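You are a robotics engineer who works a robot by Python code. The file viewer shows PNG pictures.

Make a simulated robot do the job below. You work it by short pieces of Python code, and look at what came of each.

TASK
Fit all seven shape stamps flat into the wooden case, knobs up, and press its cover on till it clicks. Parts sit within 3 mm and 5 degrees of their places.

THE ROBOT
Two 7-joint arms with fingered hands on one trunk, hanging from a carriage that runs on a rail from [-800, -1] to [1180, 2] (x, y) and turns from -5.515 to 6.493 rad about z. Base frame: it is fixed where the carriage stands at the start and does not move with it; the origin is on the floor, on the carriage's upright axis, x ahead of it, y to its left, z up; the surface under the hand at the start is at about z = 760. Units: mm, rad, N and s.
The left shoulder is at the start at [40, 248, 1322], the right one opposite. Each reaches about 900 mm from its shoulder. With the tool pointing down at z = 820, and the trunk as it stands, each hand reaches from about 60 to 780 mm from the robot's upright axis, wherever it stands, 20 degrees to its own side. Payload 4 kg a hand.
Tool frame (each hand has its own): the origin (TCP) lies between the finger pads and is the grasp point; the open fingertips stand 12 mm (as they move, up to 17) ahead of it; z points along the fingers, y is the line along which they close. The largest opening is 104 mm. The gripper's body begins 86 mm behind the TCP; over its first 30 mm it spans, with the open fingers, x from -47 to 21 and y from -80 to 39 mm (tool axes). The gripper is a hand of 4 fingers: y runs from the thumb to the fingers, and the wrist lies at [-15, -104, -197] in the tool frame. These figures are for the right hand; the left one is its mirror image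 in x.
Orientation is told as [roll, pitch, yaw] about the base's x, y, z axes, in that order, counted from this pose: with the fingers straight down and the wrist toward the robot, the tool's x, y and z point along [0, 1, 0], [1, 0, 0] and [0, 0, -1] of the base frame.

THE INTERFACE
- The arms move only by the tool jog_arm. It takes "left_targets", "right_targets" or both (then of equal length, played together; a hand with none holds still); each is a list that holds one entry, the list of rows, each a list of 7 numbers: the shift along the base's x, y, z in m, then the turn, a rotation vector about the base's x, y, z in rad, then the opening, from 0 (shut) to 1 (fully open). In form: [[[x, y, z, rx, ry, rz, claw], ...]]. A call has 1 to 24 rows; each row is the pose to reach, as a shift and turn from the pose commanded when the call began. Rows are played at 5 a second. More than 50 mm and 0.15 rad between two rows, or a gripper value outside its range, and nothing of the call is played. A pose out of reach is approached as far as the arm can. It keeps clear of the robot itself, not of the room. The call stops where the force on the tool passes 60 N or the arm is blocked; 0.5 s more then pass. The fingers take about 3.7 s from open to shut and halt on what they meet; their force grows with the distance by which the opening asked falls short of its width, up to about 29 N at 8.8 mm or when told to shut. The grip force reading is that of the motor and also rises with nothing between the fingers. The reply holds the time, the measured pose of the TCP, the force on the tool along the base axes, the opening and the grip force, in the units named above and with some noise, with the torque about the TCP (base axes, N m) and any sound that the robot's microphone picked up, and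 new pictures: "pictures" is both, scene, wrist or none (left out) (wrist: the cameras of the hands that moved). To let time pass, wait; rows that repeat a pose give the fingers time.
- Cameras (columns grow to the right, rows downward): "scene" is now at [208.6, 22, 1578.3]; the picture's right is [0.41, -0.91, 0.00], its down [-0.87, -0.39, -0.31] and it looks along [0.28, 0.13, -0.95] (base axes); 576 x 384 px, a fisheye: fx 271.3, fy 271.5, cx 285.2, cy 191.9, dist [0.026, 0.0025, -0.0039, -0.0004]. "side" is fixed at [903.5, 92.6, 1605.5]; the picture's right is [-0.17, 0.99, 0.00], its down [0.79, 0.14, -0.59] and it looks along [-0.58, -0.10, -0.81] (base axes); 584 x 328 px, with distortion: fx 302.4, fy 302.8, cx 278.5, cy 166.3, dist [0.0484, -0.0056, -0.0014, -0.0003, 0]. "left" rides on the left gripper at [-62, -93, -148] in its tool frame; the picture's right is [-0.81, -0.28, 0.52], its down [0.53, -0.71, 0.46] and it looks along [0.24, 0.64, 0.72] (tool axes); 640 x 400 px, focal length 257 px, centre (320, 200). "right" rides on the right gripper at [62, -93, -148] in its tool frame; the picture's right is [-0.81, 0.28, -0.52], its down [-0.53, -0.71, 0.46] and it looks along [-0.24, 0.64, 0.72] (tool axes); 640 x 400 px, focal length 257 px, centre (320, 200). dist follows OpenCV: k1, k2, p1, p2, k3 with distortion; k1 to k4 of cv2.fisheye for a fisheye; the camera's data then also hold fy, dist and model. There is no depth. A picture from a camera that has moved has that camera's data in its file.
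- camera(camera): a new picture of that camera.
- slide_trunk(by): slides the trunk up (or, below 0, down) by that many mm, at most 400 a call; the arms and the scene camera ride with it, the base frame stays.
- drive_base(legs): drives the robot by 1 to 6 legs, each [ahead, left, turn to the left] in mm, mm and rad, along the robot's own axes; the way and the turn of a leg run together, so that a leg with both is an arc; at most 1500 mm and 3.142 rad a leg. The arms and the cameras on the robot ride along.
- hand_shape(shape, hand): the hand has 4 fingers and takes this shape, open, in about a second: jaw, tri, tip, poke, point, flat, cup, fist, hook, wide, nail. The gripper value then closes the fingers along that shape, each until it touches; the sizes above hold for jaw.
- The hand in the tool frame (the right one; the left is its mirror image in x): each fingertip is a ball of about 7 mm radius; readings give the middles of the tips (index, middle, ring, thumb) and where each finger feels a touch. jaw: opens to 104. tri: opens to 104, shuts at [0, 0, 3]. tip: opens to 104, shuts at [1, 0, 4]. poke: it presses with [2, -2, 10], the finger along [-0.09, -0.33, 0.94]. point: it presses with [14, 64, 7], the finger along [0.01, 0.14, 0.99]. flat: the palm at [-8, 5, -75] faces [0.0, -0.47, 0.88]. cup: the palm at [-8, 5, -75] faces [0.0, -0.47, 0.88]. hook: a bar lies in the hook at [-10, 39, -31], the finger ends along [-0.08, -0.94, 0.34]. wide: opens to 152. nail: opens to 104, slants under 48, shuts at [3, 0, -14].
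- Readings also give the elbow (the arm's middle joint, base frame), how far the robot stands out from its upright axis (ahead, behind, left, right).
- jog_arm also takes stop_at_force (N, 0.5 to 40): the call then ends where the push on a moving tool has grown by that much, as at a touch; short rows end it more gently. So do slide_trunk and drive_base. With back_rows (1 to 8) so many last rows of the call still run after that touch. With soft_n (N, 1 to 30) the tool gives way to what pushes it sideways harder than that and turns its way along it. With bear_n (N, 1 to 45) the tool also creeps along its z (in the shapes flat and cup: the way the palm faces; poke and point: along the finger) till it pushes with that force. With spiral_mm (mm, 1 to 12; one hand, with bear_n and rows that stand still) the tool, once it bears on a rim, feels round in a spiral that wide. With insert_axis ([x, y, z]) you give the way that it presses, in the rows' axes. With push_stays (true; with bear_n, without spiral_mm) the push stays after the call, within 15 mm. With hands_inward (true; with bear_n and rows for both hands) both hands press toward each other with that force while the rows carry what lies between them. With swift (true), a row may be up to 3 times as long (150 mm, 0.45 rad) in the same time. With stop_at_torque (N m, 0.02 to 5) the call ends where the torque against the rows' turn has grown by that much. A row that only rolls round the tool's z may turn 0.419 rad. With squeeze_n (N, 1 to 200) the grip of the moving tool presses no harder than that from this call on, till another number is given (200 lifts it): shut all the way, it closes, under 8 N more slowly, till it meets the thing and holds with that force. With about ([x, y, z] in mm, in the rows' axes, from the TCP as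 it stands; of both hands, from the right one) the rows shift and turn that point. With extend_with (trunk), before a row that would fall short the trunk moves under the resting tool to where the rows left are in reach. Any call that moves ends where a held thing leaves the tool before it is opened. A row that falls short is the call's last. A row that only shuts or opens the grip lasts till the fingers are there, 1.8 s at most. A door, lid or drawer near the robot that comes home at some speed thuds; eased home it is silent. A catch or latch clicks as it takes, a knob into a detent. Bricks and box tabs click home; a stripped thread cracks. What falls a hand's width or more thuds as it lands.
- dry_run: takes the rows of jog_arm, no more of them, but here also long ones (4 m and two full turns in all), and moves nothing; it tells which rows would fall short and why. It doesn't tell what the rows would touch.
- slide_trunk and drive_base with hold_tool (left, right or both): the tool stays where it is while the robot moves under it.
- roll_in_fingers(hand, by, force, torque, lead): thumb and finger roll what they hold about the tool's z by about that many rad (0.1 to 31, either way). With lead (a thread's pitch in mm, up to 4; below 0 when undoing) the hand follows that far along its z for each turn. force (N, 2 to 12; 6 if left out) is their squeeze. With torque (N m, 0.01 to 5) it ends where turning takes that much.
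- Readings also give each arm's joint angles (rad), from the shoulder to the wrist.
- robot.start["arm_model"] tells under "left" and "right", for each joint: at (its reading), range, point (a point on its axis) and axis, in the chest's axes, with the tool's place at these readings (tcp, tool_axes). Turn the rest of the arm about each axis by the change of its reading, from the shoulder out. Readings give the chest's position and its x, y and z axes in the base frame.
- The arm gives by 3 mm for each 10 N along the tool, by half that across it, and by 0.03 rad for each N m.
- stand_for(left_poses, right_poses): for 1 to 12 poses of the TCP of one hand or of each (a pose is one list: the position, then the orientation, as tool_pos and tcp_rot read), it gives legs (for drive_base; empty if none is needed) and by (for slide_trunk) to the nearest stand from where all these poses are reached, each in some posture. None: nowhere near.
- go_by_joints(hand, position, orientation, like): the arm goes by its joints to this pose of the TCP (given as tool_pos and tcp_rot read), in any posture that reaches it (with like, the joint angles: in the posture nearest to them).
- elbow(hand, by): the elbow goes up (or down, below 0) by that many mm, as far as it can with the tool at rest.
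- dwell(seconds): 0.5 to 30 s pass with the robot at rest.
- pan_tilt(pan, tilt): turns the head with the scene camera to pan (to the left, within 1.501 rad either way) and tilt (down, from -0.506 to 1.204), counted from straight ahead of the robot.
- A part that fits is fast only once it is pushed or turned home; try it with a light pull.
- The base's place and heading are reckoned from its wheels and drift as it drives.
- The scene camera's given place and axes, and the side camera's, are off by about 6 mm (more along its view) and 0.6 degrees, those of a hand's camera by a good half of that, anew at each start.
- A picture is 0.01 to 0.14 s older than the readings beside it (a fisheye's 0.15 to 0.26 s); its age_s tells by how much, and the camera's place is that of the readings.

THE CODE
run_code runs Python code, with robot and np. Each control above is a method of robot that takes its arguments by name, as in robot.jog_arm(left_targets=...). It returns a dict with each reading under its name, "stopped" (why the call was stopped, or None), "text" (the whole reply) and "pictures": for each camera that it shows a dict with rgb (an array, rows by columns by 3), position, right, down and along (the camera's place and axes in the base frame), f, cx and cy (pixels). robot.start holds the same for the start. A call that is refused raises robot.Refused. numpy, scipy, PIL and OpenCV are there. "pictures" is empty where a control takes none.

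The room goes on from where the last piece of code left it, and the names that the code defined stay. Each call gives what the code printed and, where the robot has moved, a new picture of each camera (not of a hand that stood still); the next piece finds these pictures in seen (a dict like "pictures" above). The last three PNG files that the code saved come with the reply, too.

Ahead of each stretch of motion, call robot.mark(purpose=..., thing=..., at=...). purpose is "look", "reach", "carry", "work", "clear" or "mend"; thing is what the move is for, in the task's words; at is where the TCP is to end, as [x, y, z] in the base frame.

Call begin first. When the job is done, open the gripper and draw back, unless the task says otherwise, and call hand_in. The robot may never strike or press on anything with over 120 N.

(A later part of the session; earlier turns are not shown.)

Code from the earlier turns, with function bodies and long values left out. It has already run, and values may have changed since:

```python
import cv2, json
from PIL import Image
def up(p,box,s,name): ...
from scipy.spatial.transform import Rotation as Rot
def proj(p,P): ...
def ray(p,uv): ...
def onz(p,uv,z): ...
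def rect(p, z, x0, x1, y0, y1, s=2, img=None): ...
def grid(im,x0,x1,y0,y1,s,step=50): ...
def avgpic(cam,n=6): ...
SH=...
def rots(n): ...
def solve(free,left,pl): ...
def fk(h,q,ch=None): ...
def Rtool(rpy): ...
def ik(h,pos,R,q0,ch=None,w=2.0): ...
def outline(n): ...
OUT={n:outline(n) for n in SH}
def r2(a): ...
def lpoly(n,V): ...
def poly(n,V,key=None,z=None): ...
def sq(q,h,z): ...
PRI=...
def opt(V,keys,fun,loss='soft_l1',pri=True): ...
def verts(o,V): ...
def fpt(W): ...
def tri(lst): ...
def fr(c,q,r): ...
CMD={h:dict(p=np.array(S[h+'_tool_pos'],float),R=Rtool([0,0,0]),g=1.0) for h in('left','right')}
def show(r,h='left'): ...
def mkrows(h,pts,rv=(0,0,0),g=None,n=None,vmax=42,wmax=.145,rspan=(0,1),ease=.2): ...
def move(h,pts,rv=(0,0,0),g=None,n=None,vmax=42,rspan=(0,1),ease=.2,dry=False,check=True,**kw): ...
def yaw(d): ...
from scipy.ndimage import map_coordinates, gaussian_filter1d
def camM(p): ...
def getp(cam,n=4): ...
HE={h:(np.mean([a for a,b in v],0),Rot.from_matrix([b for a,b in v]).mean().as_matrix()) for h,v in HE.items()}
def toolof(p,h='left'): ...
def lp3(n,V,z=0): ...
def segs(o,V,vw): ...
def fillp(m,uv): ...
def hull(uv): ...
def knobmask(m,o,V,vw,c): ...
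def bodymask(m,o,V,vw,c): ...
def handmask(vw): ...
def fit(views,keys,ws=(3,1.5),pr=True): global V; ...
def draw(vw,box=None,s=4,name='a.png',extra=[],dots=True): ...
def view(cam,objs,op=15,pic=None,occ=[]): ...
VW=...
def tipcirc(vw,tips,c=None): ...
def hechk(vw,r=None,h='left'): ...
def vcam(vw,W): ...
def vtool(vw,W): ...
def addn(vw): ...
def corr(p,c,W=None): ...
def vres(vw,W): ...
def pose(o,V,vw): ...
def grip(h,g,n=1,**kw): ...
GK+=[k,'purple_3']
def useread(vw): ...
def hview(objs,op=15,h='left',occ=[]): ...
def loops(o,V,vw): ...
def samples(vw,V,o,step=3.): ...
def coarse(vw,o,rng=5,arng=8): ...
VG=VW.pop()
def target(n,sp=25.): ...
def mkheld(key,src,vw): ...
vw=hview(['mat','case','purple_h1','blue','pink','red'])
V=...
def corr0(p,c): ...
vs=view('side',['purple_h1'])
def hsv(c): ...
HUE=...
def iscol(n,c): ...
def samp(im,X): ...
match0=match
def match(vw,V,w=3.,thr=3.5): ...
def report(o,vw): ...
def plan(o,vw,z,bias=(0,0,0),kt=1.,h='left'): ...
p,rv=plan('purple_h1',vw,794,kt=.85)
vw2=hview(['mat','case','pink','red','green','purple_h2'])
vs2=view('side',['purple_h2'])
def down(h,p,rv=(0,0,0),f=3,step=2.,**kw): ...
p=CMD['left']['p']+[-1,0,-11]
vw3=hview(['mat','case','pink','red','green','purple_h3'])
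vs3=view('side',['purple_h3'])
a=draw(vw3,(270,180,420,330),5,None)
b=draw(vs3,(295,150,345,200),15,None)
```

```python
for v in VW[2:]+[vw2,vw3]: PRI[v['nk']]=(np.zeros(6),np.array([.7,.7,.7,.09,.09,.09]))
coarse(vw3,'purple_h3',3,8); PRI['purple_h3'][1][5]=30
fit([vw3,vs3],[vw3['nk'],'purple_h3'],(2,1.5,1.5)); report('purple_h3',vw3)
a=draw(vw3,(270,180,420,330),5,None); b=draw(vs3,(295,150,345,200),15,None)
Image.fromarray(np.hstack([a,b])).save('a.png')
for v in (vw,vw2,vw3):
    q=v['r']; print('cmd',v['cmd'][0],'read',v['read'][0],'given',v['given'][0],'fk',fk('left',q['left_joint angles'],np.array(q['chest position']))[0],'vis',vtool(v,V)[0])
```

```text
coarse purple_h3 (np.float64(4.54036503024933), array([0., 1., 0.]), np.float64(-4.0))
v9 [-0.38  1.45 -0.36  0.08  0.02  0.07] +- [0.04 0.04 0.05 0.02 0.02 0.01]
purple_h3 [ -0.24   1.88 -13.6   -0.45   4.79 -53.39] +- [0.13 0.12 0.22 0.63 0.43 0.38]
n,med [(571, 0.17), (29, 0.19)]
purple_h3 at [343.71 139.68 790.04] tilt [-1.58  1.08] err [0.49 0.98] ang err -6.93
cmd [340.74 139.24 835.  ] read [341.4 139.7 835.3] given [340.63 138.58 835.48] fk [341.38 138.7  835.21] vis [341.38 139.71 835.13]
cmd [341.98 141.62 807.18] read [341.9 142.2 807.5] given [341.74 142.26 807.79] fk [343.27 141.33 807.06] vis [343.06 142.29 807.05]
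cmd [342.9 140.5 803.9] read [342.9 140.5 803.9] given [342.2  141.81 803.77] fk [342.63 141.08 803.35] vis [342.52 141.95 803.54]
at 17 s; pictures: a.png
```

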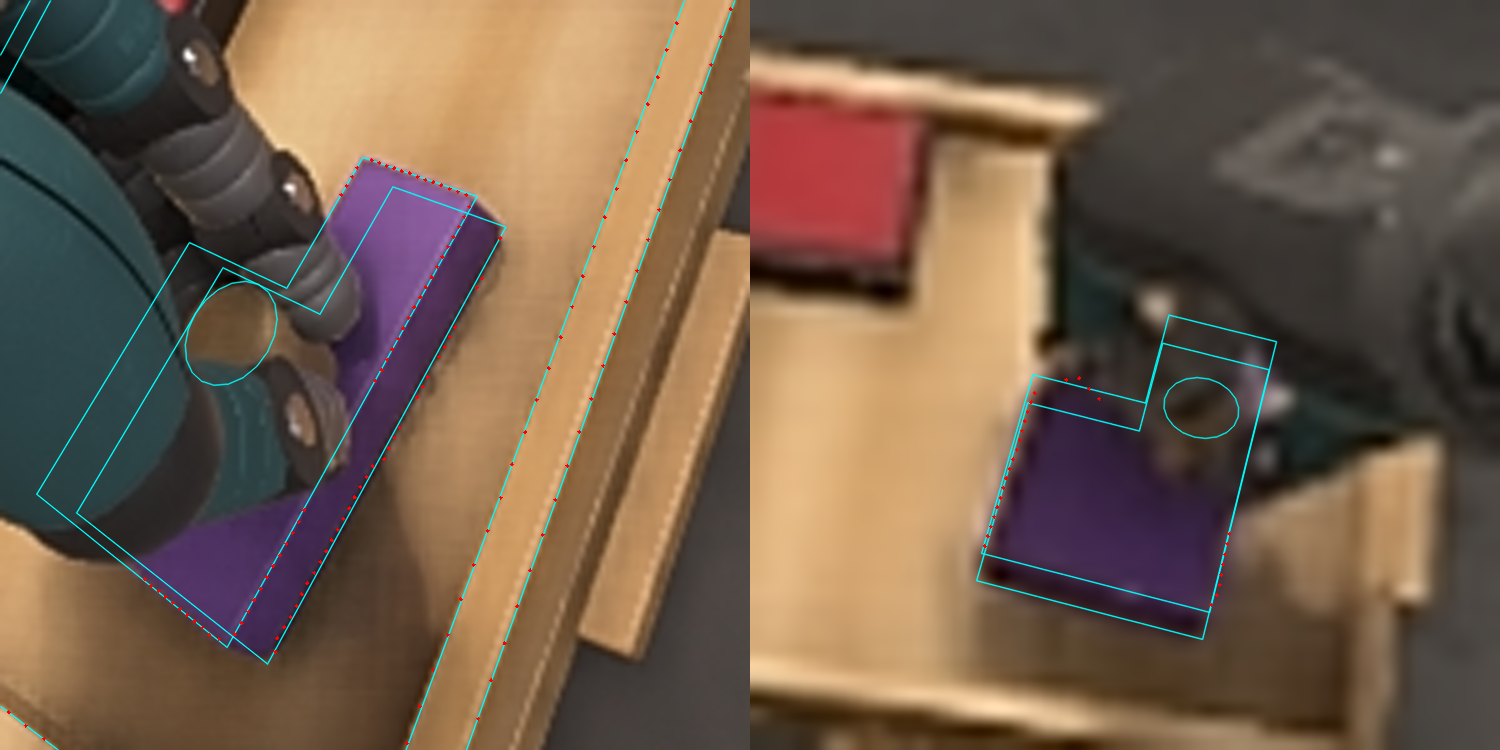

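```python
def useread(vw):
    h=vw['cam']; p=vw['pic']; tp,Rt=vw['read']; q=vw['r']
    if 'given' not in vw: vw['given']=toolof(p,h)
    f=fk(h,q[h+'_joint angles'],np.array(q['chest position']))
    tp=.4*tp+.3*vw['given'][0]+.3*f[0]; Rt=Rot.from_matrix([Rt,vw['given'][1],f[1]]).mean().as_matrix(); vw['tool']=(tp,Rt)
    p['position']=tp+Rt@HE[h][0]; p['right'],p['down'],p['along']=(Rt@HE[h][1]).T
    V[vw['nk']]=np.zeros(6); PRI[vw['nk']]=(np.zeros(6),np.array([.5,.5,.5,.08,.08,.08]))
NH=[10]
def held(prev,others,sbox=(278,145,348,215),rng=2,arng=6,side=True,tilt=1.5):
    NH[0]+=1; n=prev.split('_')[0]; o='%s_h%d'%(n,NH[0]); V[o]=V[prev].copy(); PRI[o]=(V[prev].copy(),np.array([1.5,1.5,.7,tilt,tilt,30.]))
    w=hview(others,occ=[o]); fit([w],[w['nk']],(3,1.5),pr=False); w['objs']=others+[o]; w['occ']=[]
    coarse(w,o,rng,arng)
    s=view('side',[o]); s['tool']=vtool(w,V)
    fit([w,s] if side else [w],[w['nk'],o],(2,1.5,1.5)); report(o,w)
    a=draw(w,(230,150,470,370),4,None); b=draw(s,sbox,12,None); b=np.pad(b,((0,a.shape[0]-b.shape[0]),(0,0),(0,0)))
    Image.fromarray(np.hstack([a,b])).save('a.png'); return o,w
p,rv=plan('purple_h3',vw3,790.5,kt=0)
r=move('left',[p],rv,n=3)
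o,w=held('purple_h3',['mat','case','pink','red','green'])
```

```text
shift [-0.76 -1.14  0.46] turn [0.   0.   6.93]
stop: None | t 17.6 | pos [340.2, 140.4, 804.0] rot [0.038, -0.081, -2.216] F [-0.9, -0.2, 0.7] T [0.04, -0.03, -0.01] open 5.6 gf 8.4
  tips [[-9.2, 4.9, 3.8], [7.7, 9.9, 1.8], [25.8, -3.9, -65.7], [-0.1, -12.4, 1.9]] q [0.443, 0.754, -1.018, 1.66, 1.545, -1.274, -1.665] elbow [165.4, 449.1, 1098.6] chest [0.3, -0.4, 1321.7]
   {'left_touch': [[-4.9, 2.4, 2.8], [5.9, 5.7, 3.2], None, [0.5, -7.0, 3.1]], "left joints allow a turn about the tool's z of": [2.618, -3.142]}
coarse purple_h11 (np.float64(4.5465495512813945), array([-0.5,  0. ,  0. ]), np.float64(4.0))
v10 [ 0.64  1.35 -0.39  0.04  0.05  0.05] +- [0.04 0.04 0.05 0.02 0.01 0.02]
purple_h11 [ -0.2    2.06 -13.7   -1.17   2.71 -50.82] +- [0.12 0.1  0.19 0.54 0.43 0.32]
n,med [(573, 0.17), (30, 0.06)]
purple_h11 at [342.8  139.44 790.47] tilt [0.39 2.1 ] err [-0.42  0.73] ang err 2.23
at 18 s; pictures: scene, left, side, a.png
```

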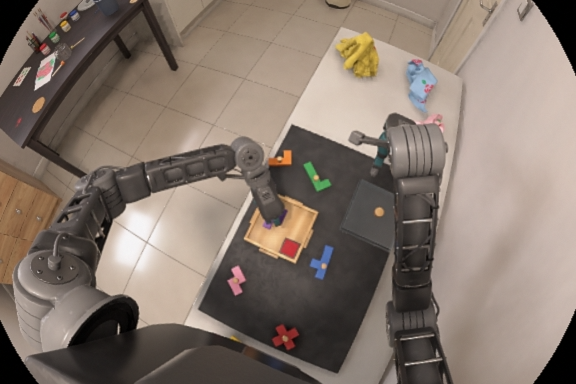

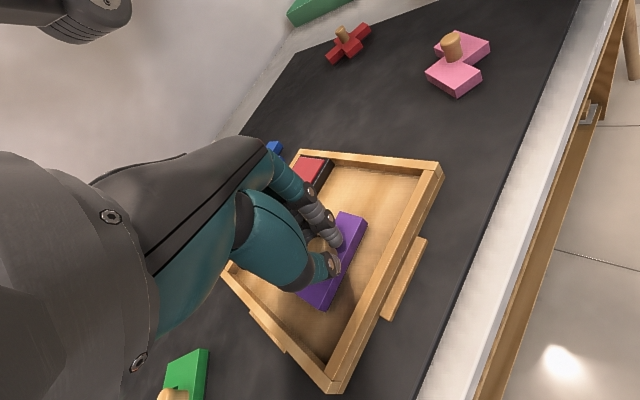

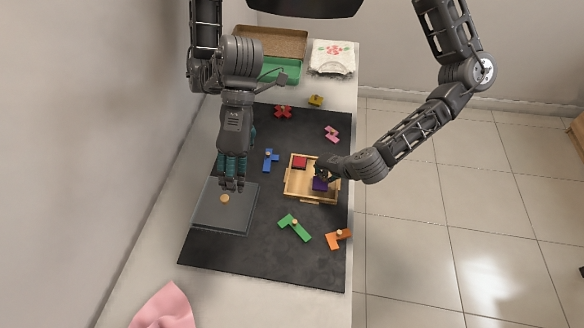

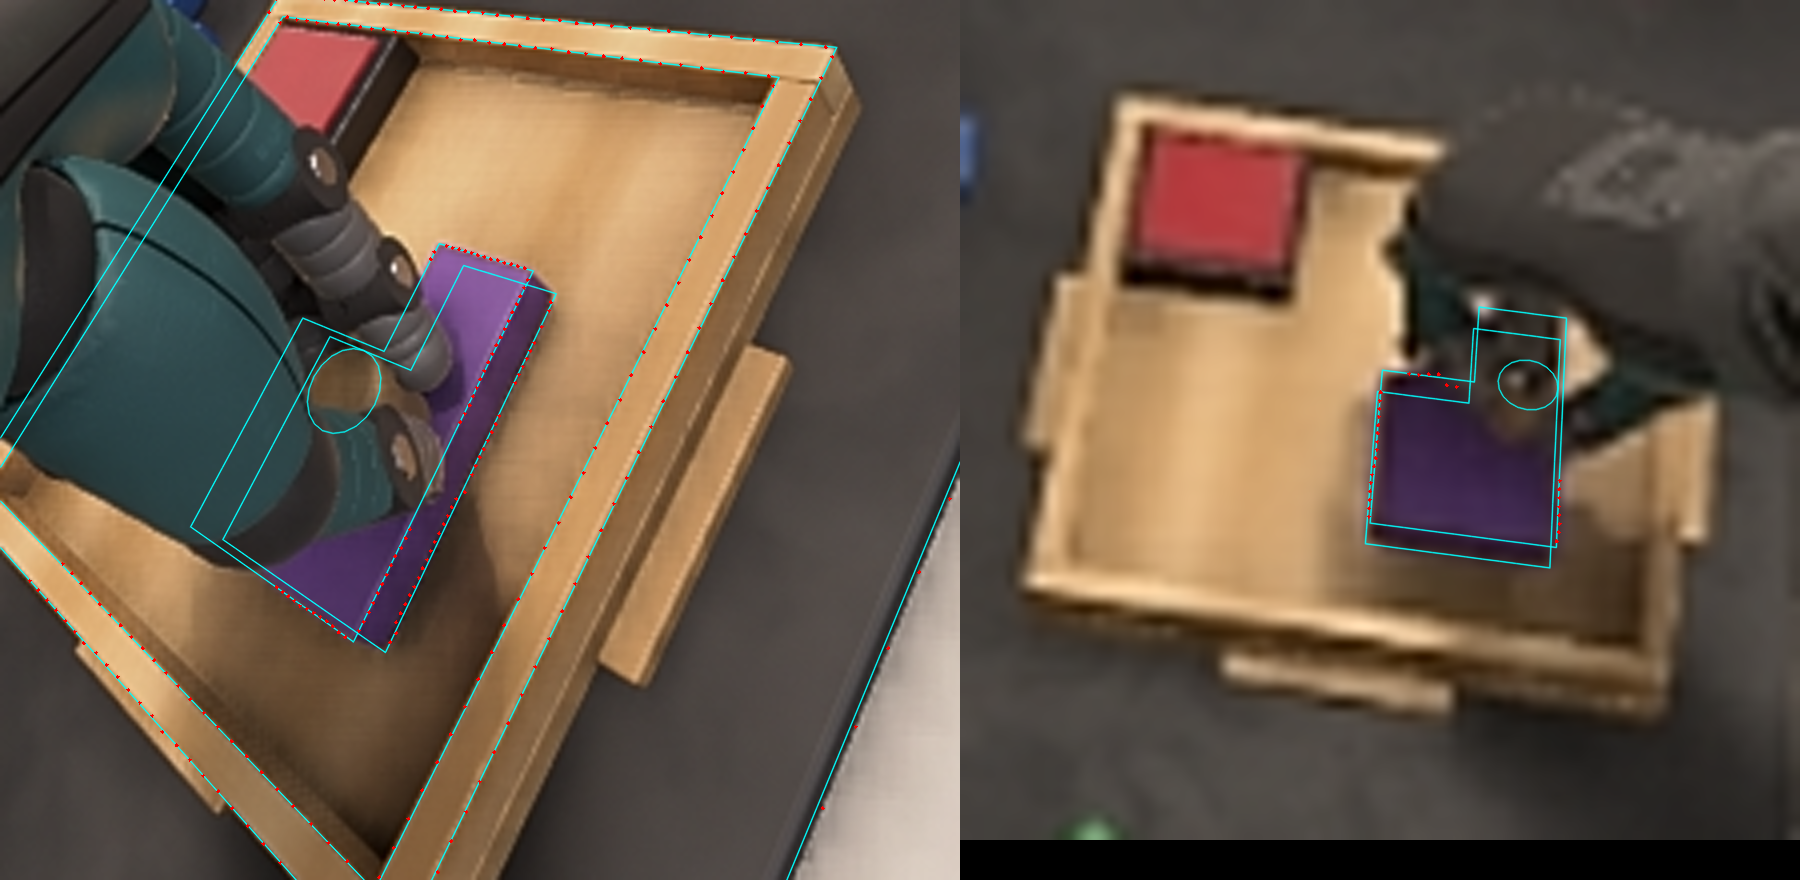

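```python
p,rv=plan(o,w,789.8,kt=0)
r=move('left',[p],rv*.85,n=2)
o,w=held(o,['mat','case','pink','red','green'])
t,R=pose(o,V,w); ae=(np.degrees(np.arctan2(R[1,0],R[0,0]))-target('purple')[2]+180)%360-180
if abs(ae)<1.2:
    robot.mark(purpose='clear',thing='purple stamp',at=[342,139,850])
    r=grip('left',.28)
    V['zi']=np.array([789.5]); V['purple_in']=target('purple')
    w=hview(['mat','case','pink','red','green'],33,occ=['purple_in']); fit([w],[w['nk']],(3,1.5),pr=False); w['objs'].append('purple_in'); w['occ']=[]
    coarse(w,'purple_in',3,8); s=view('side',['purple_in']); fit([w,s],[w['nk'],'purple_in','zi'],(2,1.5)); report('purple_in',w); draw(w,(230,150,470,370),4,'b.png')
```

```text
shift [ 0.51 -0.68 -0.67] turn [ 0.    0.   -2.23]
stop: None | t 18.5 | pos [340.3, 139.4, 804.5] rot [0.037, -0.083, -2.246] F [-0.9, 0.3, 1.4] T [0.02, -0.03, 0.01] open 6.9 gf 8.4
  tips [[-9.8, 6.1, 3.8], [9.5, 10.5, 2.8], [25.8, -3.9, -65.7], [-0.5, -10.9, 3.1]] q [0.454, 0.742, -1.025, 1.644, 1.545, -1.295, -1.688] elbow [169.7, 449.4, 1098.5] chest [0.3, -0.4, 1321.7]
   {'left_touch': [[-3.5, 3.2, 2.5], [6.2, 6.3, 2.1], None, [1.7, -6.7, 2.4]], "left joints allow a turn about the tool's z of": [2.618, -3.142]}
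coarse purple_h12 (np.float64(4.582271447199092), array([0., 0., 0.]), np.float64(4.0))
v11 [ 0.71  1.05 -0.53  0.06  0.04  0.07] +- [0.04 0.04 0.05 0.02 0.02 0.02]
purple_h12 [  0.12   2.08 -13.79  -1.84   4.06 -46.5 ] +- [0.11 0.11 0.2  0.51 0.44 0.28]
n,med [(571, 0.16), (28, 0.21)]
purple_h12 at [342.81 137.92 789.58] tilt [0.18 0.63] err [-0.41 -0.78] ang err 4.87
at 18 s; pictures: scene, side, a.png
```

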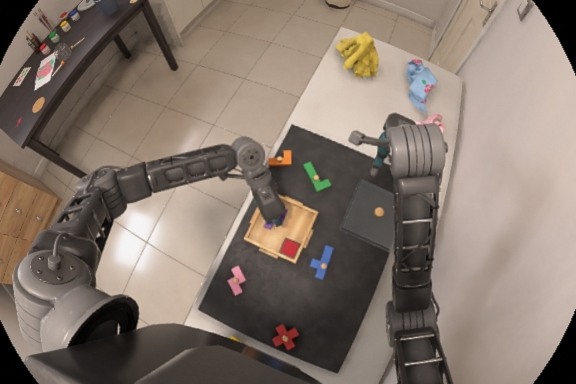

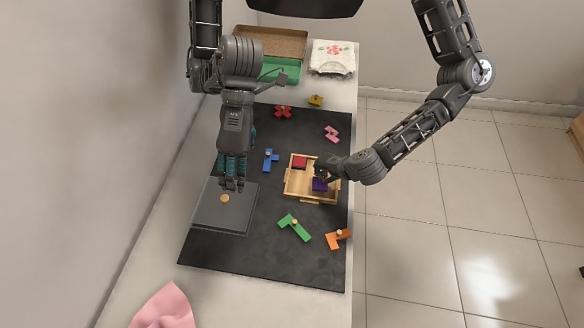

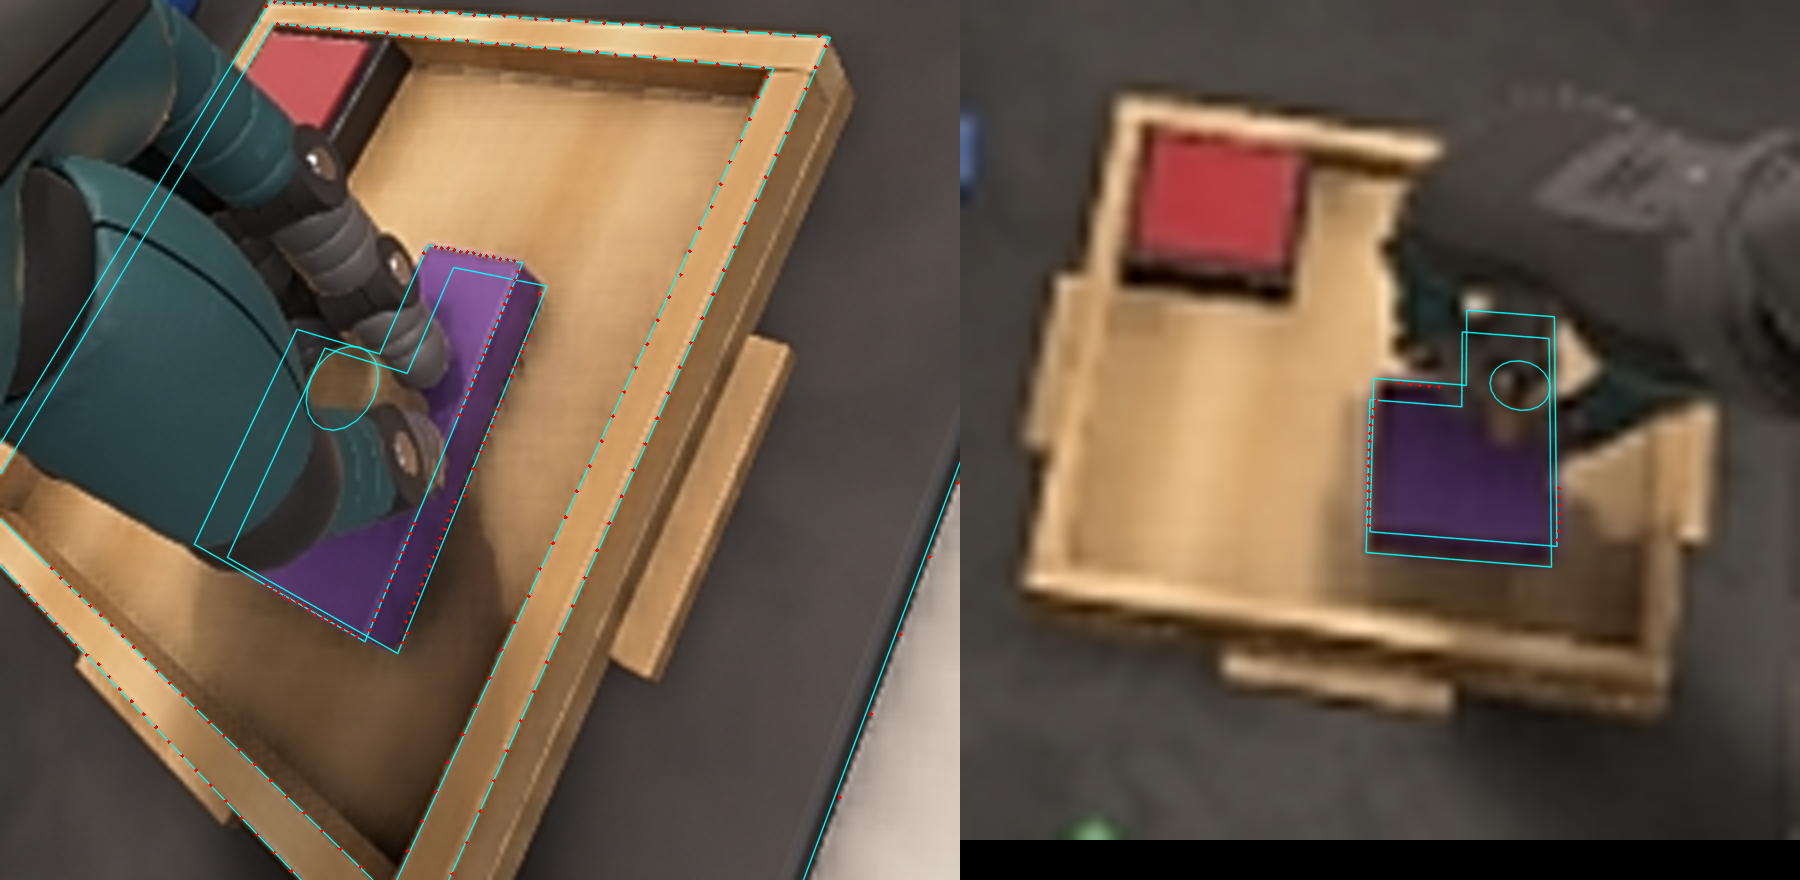

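```python
import time
for i in range(8):
    p=getp('left',1); w2=dict(w); w2['pic']=dict(w['pic']); w2['pic']['rgb']=p['rgb']; w2['objs']=['purple_hx']; V['purple_hx']=V[o].copy(); PRI['purple_hx']=(V[o].copy(),np.array([1,1,.2,.3,.3,30]))
    fit([w2],['purple_hx'],(2,1.5),pr=False); print(V['purple_hx'],p['age_s'])
ims=[cv2.resize(v['pic']['rgb'][170:320,265:385],None,fx=4,fy=4,interpolation=cv2.INTER_CUBIC) for v in (VG,vw,vw2,vw3,w,w2)]
Image.fromarray(np.vstack([np.hstack(ims[:3]),np.hstack(ims[3:])])).save('a.png')
```

```text
[  0.1    2.04 -13.75  -1.82   4.08 -46.49] 0.04
[  0.08   2.05 -13.73  -1.83   4.06 -46.51] 0.04
[  0.08   2.03 -13.74  -1.86   4.1  -46.54] 0.04
[  0.12   2.04 -13.76  -1.8    4.09 -46.48] 0.04
[  0.09   2.02 -13.74  -1.84   4.12 -46.51] 0.04
[  0.09   2.05 -13.74  -1.84   4.06 -46.52] 0.04
[  0.07   2.04 -13.73  -1.86   4.07 -46.54] 0.04
[  0.08   2.04 -13.74  -1.86   4.08 -46.54] 0.04
at 18 s; pictures: a.png
```

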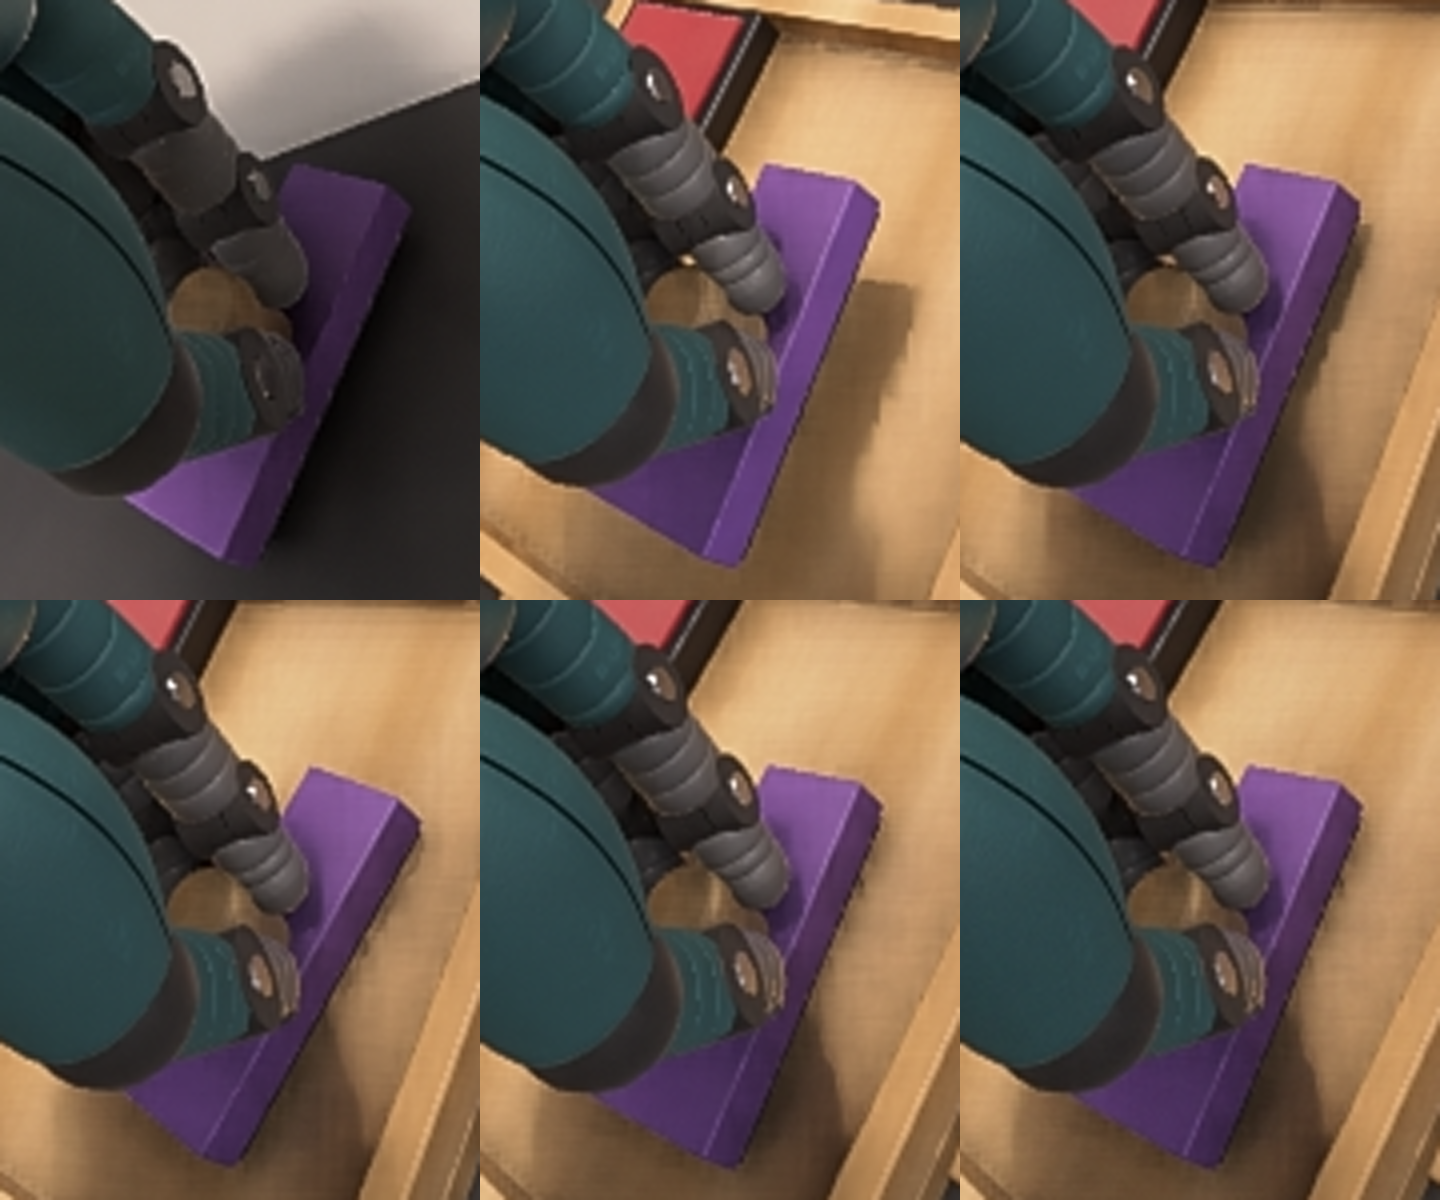

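```python
robot.mark(purpose='carry',thing='purple stamp',at=[341,140,804])
p,rv=plan(o,w,790.2,bias=(-.2,-.3,1.0),kt=0)
r=move('left',[p],rv,n=3)
o,w=held(o,['mat','case','pink','red','green'])
def angerr(o,w):
    n=o.split('_')[0]; t,R=pose(o,V,w); sym={'red':90,'yellow':90,'pink':180}.get(n,360)
    return (np.degrees(np.arctan2(R[1,0],R[0,0]))-target(n)[2]+sym/2)%sym-sym/2
if -.5<angerr(o,w)<2.2:
    robot.mark(purpose='clear',thing='purple stamp',at=[342,139,850])
    r=grip('left',.28)
    V['zi']=np.array([789.5]); V['purple_in']=target('purple')
    w=hview(['mat','case','pink','red','green'],33,occ=['purple_in']); fit([w],[w['nk']],(3,1.5),pr=False); w['objs'].append('purple_in'); w['occ']=[]
    coarse(w,'purple_in',3,8); s=view('side',['purple_in']); fit([w,s],[w['nk'],'purple_in','zi'],(2,1.5)); report('purple_in',w); draw(w,(230,150,470,370),4,'b.png')
```

```text
shift [0.39 0.56 0.62] turn [ 0.    0.   -3.87]
stop: None | t 19.6 | pos [341.7, 141.6, 804.5] rot [0.039, -0.081, -2.313] F [0.3, -0.3, -0.3] T [0.01, 0.02, -0.01] open 6.9 gf 8.5
  tips [[-9.8, 6.1, 3.8], [9.5, 10.5, 2.8], [25.8, -3.9, -65.7], [-0.7, -12.3, 1.8]] q [0.473, 0.73, -1.037, 1.63, 1.546, -1.339, -1.731] elbow [170.8, 444.4, 1100.4] chest [0.3, -0.4, 1321.7]
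   {'left_touch': [[-4.4, 4.6, 2.7], [5.6, 6.5, 3.1], None, [0.5, -6.3, 2.2]], "left joints allow a turn about the tool's z of": [2.443, -3.316]}
coarse purple_h13 (np.float64(4.37501811842669), array([0. , 0.5, 0. ]), np.float64(1.0))
v12 [0.37 0.46 0.02 0.02 0.06 0.07] +- [0.04 0.04 0.05 0.02 0.02 0.01]
purple_h13 [ -0.04   1.73 -13.56  -2.35   4.14 -45.94] +- [0.1  0.1  0.19 0.49 0.41 0.27]
n,med [(570, 0.16), (28, 0.05)]
purple_h13 at [342.99 139.43 791.17] tilt [0.49 0.24] err [-0.23  0.73] ang err 1.64
stop: None | t 20.8 | pos [341.4, 141.5, 804.5] rot [0.039, -0.081, -2.314] F [0.2, -0.2, -0.2] T [-0.03, -0.03, 0.01] open 31.7 gf 0.1
  tips [[-7.8, 22.3, 3.1], [9.1, 22.5, 4.3], [24.6, -7.3, -55.4], [0.1, -23.0, 3.2]] q [0.473, 0.73, -1.037, 1.63, 1.546, -1.339, -1.731] elbow [170.8, 444.4, 1100.4] chest [0.3, -0.4, 1321.7]
   {'left_mean force': [0.0, -0.02, -0.05], 'right_mean force': [-0.12, -0.16, -0.01], "left joints allow a turn about the tool's z of": [2.443, -3.316]}
coarse purple_in (np.float64(5.710530224344929), array([-0.5,  1.5,  0. ]), np.float64(-2.0))
v13 [0.02 0.56 0.08 0.02 0.05 0.07] +- [0.04 0.04 0.05 0.02 0.02 0.01]
purple_in [342.88 140.19 177.98] +- [0.21 0.32 0.38]
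zi [789.83] +- [0.51]
n,med [(493, 0.15), (17, 0.14)]
purple_in at [342.88 140.19 789.83] tilt [0. 0.] err [-0.34  1.49] ang err -2.10
at 21 s; pictures: scene, left, side, a.png, b.png
```

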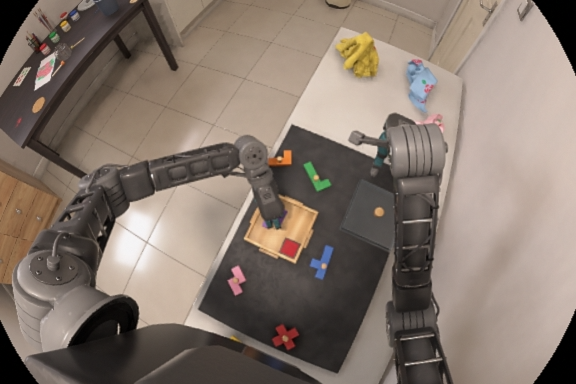

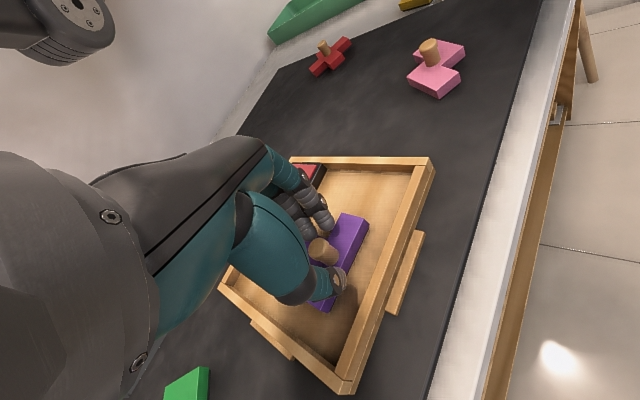

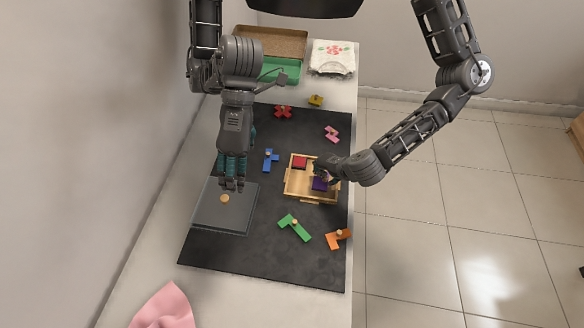

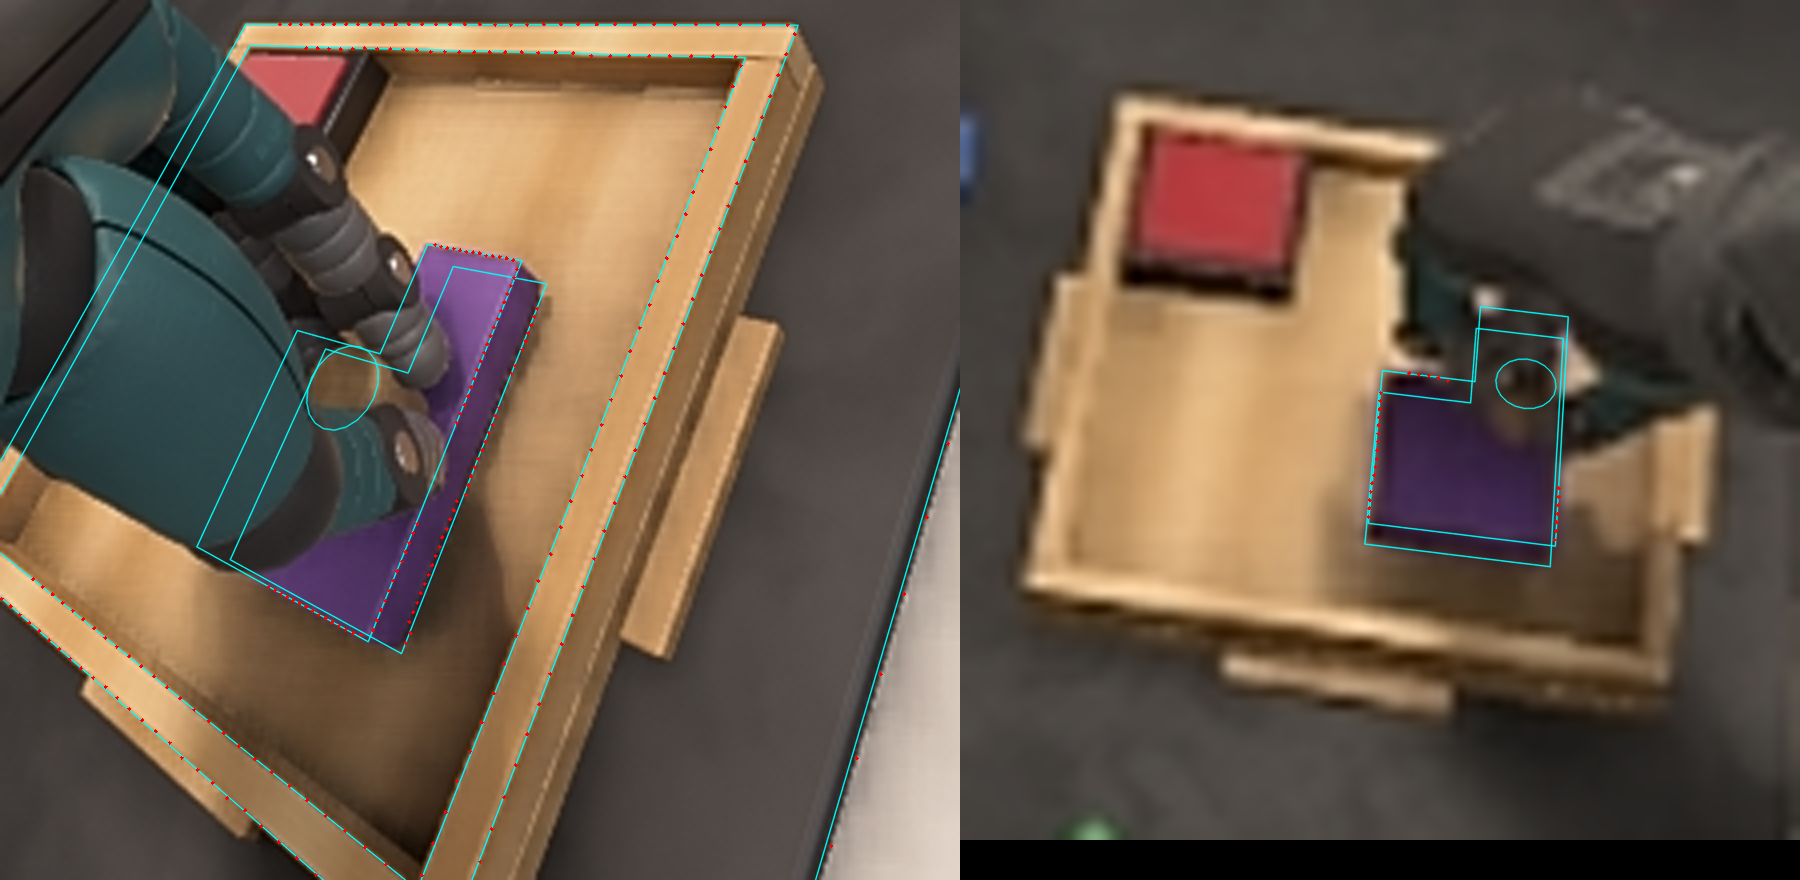

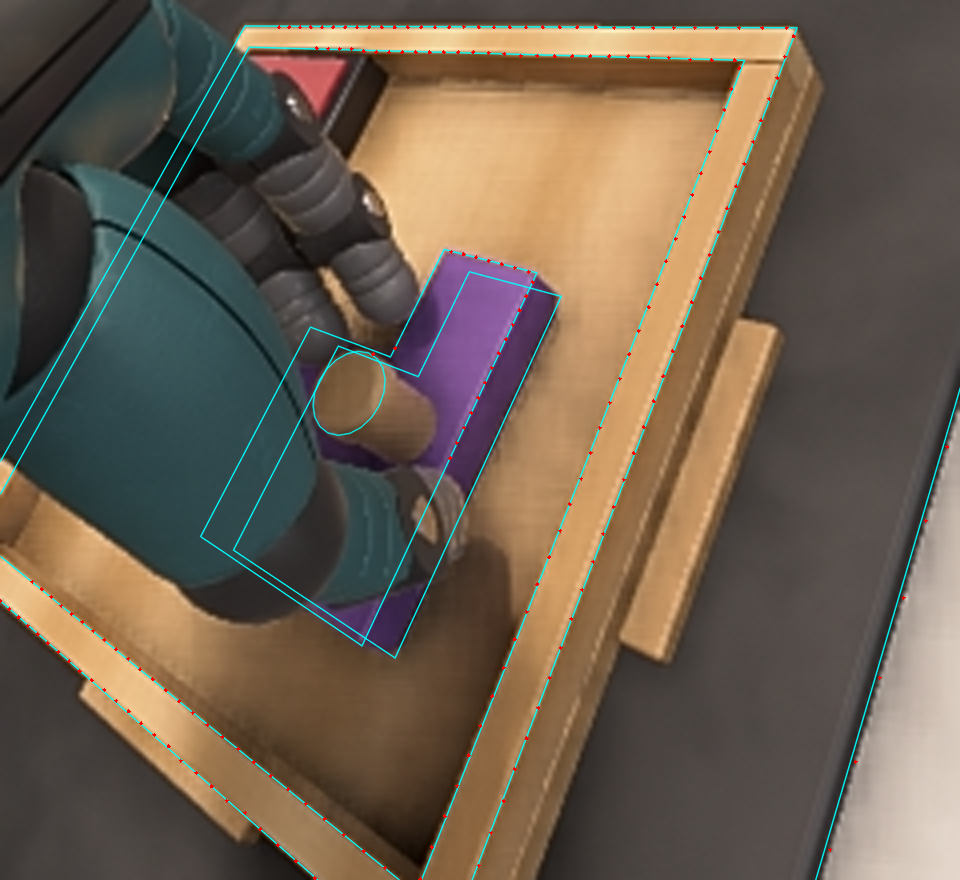

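```python
for v in VW[2:]: useread(v)
vw['objs']=['mat','case','pink','red','green']; vw['occ']=['purple_h1']
sc=view('scene',['purple_in']); VW+=[w]; GK+=[w['nk'],'purple_in','zi']
t0=time.time(); fit(VW+[s],GK,(1.5,1.5)); report('purple_in',w); print(time.time()-t0)
V['purple_in0']=V['purple_in'].copy(); w['objs'][-1]='purple_in0'; GK[GK.index('purple_in')]='purple_in0'
wA=w; mkheld('purple_hA','purple_in',wA); print(V['purple_hA'])
robot.mark(purpose='mend',thing='purple stamp',at=[342,140,804])
r=grip('left',0.0,n=2,squeeze_n=4)
V['purple_hA'][3:5]=[-2.3,4.6]
o,w=held('purple_hA',['mat','case','pink','red','green'])
```

```text
pitch [25.] +- [0.05]
gap [0.51] +- [0.03]
zt [781.67] +- [1.97]
zr [787.86] +- [1.97]
z0 [766.18] +- [1.98]
ho [83.22] +- [0.14]
hi [75.61] +- [0.13]
kh [19.4] +- [0.12]
kr [7.83] +- [0.06]
case [330.74 100.94   0.05] +- [0.33 0.39 0.1 ]
mat [330.6   -8.9    0.03] +- [0.46 0.54 0.1 ]
math [340.04 230.09] +- [0.58 0.43]
c_scene [ 0.4   5.5   9.79 -0.22 -0.44 -0.27 -2.63  1.17 -0.21] +- [2.   1.68 4.14 0.23 0.22 0.1  1.2  1.06 1.2 ]
c_side [-3.11  1.99  6.5   0.24  0.23 -0.03 -0.32  1.87 -1.15] +- [1.73 1.73 4.08 0.17 0.15 0.1  1.16 0.72 0.96]
c_left [ 0.58  0.25 -3.91  0.26 -0.55  0.11  0.1  -0.51  0.09] +- [1.09 0.94 1.49 0.11 0.08 0.08 0.51 0.41 0.37]
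c_right [-1.95  1.59  1.41  0.1  -0.16 -0.17  0.96 -0.34  0.66] +- [1.33 1.25 2.   0.15 0.16 0.11 0.79 0.72 0.6 ]
blue [272.31 -59.35   4.54] +- [0.59 0.67 0.36]
green [508.06  65.76 -40.83] +- [0.32 0.33 0.13]
orange [518.33 194.59  26.04] +- [0.26 0.28 0.16]
purple [641.06 151.93 -25.89] +- [0.38 0.39 0.15]
pink [128.8  149.4  -36.55] +- [0.6  0.63 0.14]
red [ 39.89 -46.8  -36.84] +- [0.82 0.94 0.25]
yellow [-45.25  74.29 -11.55] +- [2.39 1.24 2.61]
v1 [ 0.17 -0.03  0.62  0.06 -0.03  0.07] +- [0.45 0.46 0.4  0.06 0.06 0.04]
v2 [-0.03  0.01 -0.06 -0.   -0.    0.02] +- [0.5  0.49 0.5  0.08 0.08 0.08]
v3 [ 0.16 -0.08  0.52  0.03 -0.03  0.01] +- [0.3  0.31 0.28 0.07 0.07 0.05]
v4 [-0.45 -0.73 -0.02  0.01 -0.   -0.01] +- [0.31 0.3  0.27 0.07 0.07 0.06]
purple_2 [617.41  57.63 -34.62] +- [0.41 0.39 0.14]
v5 [ 0.23  0.8  -0.54 -0.   -0.01 -0.03] +- [0.31 0.33 0.29 0.06 0.07 0.06]
th [10.25] +- [0.06]
v7 [ 0.09  0.11 -0.39  0.04 -0.01 -0.07] +- [0.35 0.36 0.24 0.05 0.05 0.04]
v13 [-0.14 -0.03 -0.15  0.03  0.02  0.03] +- [0.35 0.36 0.24 0.05 0.05 0.04]
purple_in [342.89 139.95 177.96] +- [0.37 0.48 0.39]
zi [789.7] +- [2.04]
n,med [(387, 0.15), (335, 0.1), (422, 0.11), (284, 0.07), (187, 0.09), (93, 0.07), (93, 0.18), (501, 0.11), (501, 0.14), (17, 0.15)]
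purple_in at [342.89 139.95 789.7 ] tilt [0. 0.] err [-0.32  1.5 ] ang err -2.09
11.236573696136475
[ -1.36   1.38 -14.74   0.     0.   -49.72]
stop: None | t 22.7 | pos [341.3, 141.5, 804.5] rot [0.039, -0.081, -2.314] F [-0.7, 0.0, -0.5] T [-0.02, 0.0, 0.01] open 2.2 gf 3.3
  tips [[-8.3, 6.7, 3.3], [8.3, 10.7, 5.3], [24.9, -6.9, -60.3], [-0.2, -12.4, 3.7]] q [0.473, 0.73, -1.037, 1.63, 1.546, -1.339, -1.731] elbow [170.8, 444.4, 1100.4] chest [0.3, -0.4, 1321.7]
   {'left_mean force': [0.1, -0.13, 0.13], 'left_touch': [[-3.9, 4.6, 3.1], [5.7, 5.8, 4.2], None, [0.7, -7.0, 4.1]], 'right_mean force': [-0.07, 0.11, -0.07], "left joints allow a turn about the tool's z of": [2.443, -3.316]}
coarse purple_h14 (np.float64(4.677063334046452), array([ 0. , -0.5,  0. ]), np.float64(0.0))
v14 [-0.08 -0.01 -0.18  0.02  0.02  0.03] +- [0.04 0.04 0.05 0.02 0.02 0.01]
purple_h14 [ -0.73   1.53 -14.91  -2.59   5.18 -49.3 ] +- [0.12 0.11 0.2  0.54 0.41 0.31]
n,med [(581, 0.15), (29, 0.12)]
purple_h14 at [342.56 139.42 789.56] tilt [-0.07 -0.69] err [-0.65  0.97] ang err -1.74
at 23 s; pictures: scene, left, side, a.png
```

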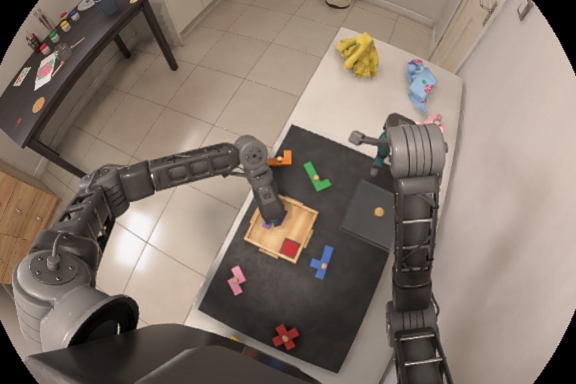

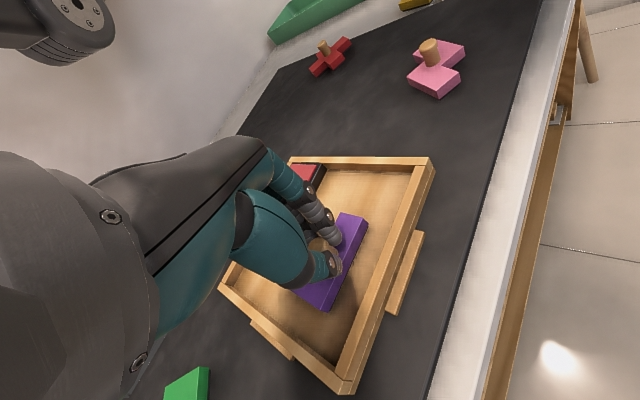

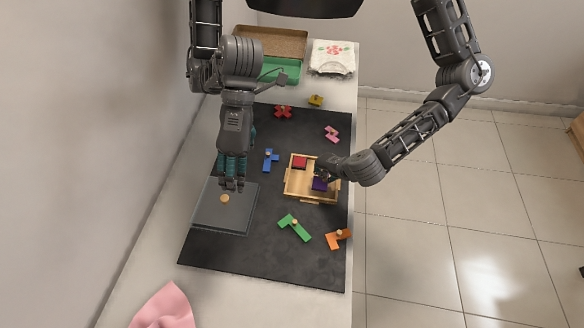

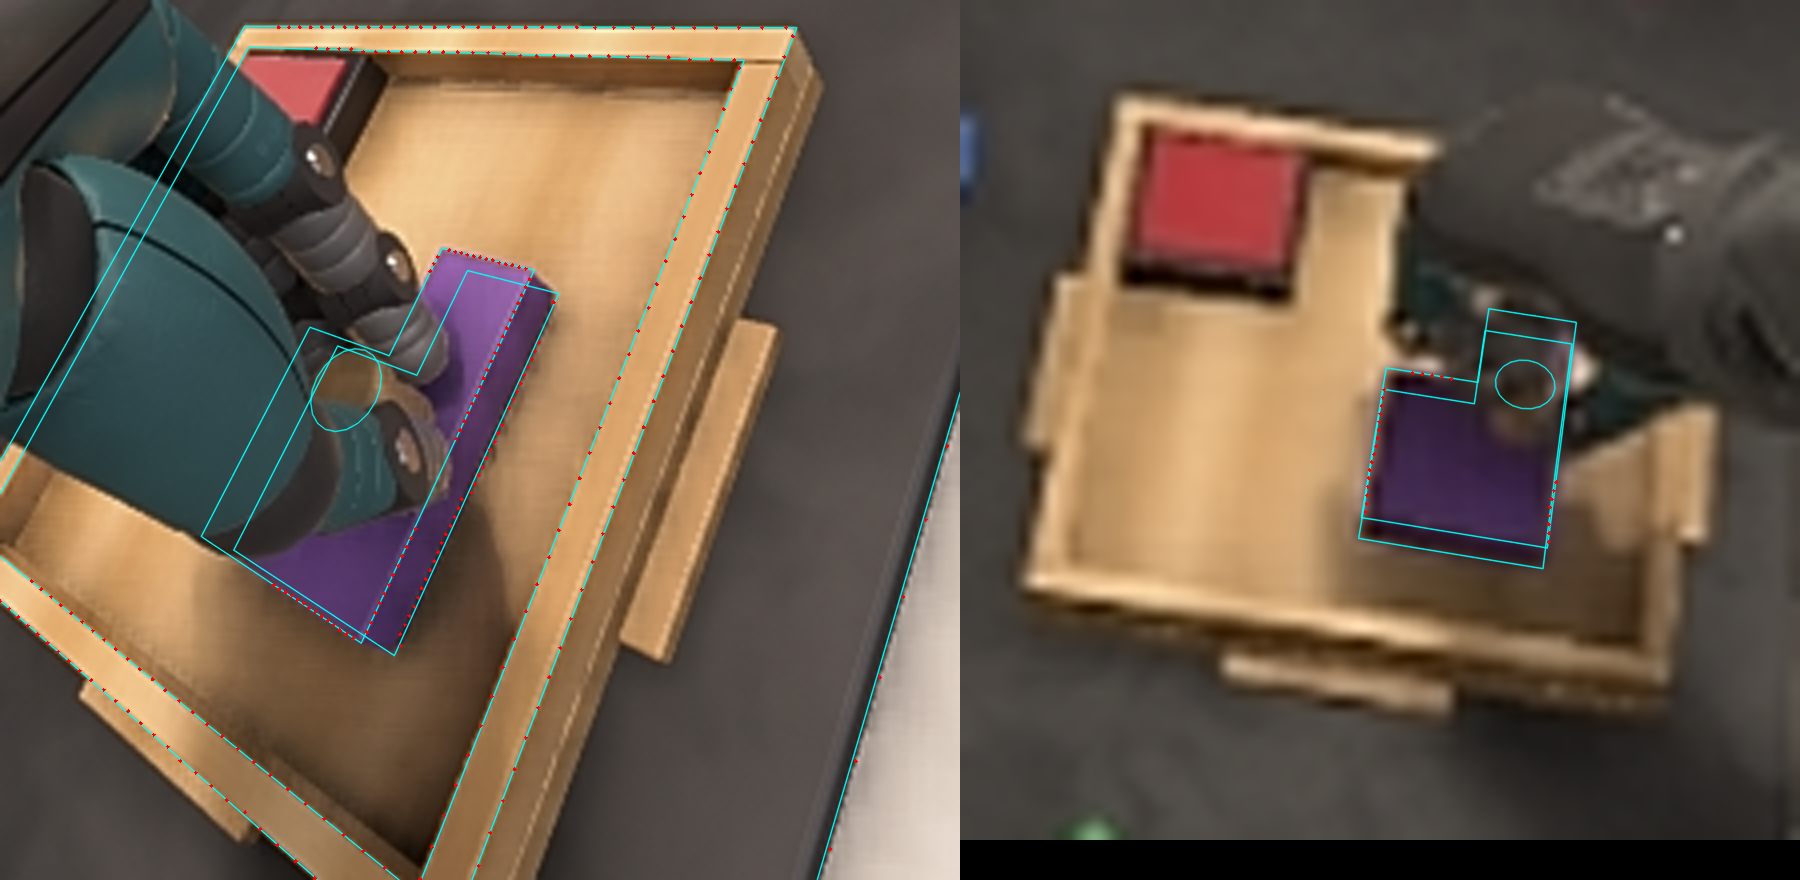

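```python
def released(n,others,op=33,name='b.png',init=None):
    k=n+'_in'; V[k]=target(n) if init is None else init
    w=hview(others,op,occ=[k]); fit([w],[w['nk']],(3,1.5),pr=False); w['objs'].append(k); w['occ']=[]
    coarse(w,k,3,6); s=view('side',[k]); fit([w,s],[w['nk'],k],(2,1.5)); report(k,w); draw(w,(230,150,470,370),4,name); return w
r=move('left',[CMD['left']['p']+[.3,-1.5,.5]],yaw(2.05),n=2)
o,w=held(o,['mat','case','pink','red','green'])
e=pose(o,V,w)[0][:2]-target('purple')[:2]
if -.6<angerr(o,w)<1.2 and -1.3<e[1]<0.1 and -1.1<e[0]<.4:
    robot.mark(purpose='clear',thing='purple stamp',at=[342,139,850])
    r=grip('left',.3)
    w=released('purple',['mat','case','pink','red','green'])
```

```text
stop: None | t 23.4 | pos [340.5, 139.9, 805.0] rot [0.036, -0.081, -2.283] F [0.2, 0.7, 0.4] T [0.01, -0.02, 0.02] open 2.1 gf 2.7
  tips [[-8.3, 6.7, 3.3], [8.3, 10.7, 5.3], [24.9, -6.9, -60.3], [-0.2, -12.4, 3.7]] q [0.464, 0.735, -1.03, 1.641, 1.545, -1.321, -1.707] elbow [171.2, 447.4, 1098.3] chest [0.3, -0.4, 1321.7]
   {'left_touch': [[-3.9, 4.5, 2.8], [5.3, 5.8, 4.3], None, [1.0, -6.4, 4.6]], "left joints allow a turn about the tool's z of": [2.618, -3.316]}
coarse purple_h15 (np.float64(4.42030073082517), array([-0.5,  0.5,  0. ]), np.float64(1.0))
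v15 [ 0.61  0.65  0.08  0.05 -0.02  0.05] +- [0.04 0.04 0.05 0.02 0.01 0.01]
purple_h15 [ -0.65   1.26 -15.26  -4.47   5.48 -48.98] +- [0.13 0.11 0.2  0.52 0.44 0.34]
n,med [(588, 0.15), (29, 0.17)]
purple_h15 at [342.5  138.59 789.94] tilt [ 1.24 -2.21] err [-0.71  0.14] ang err 0.26
at 23 s; pictures: scene, side, a.png
```

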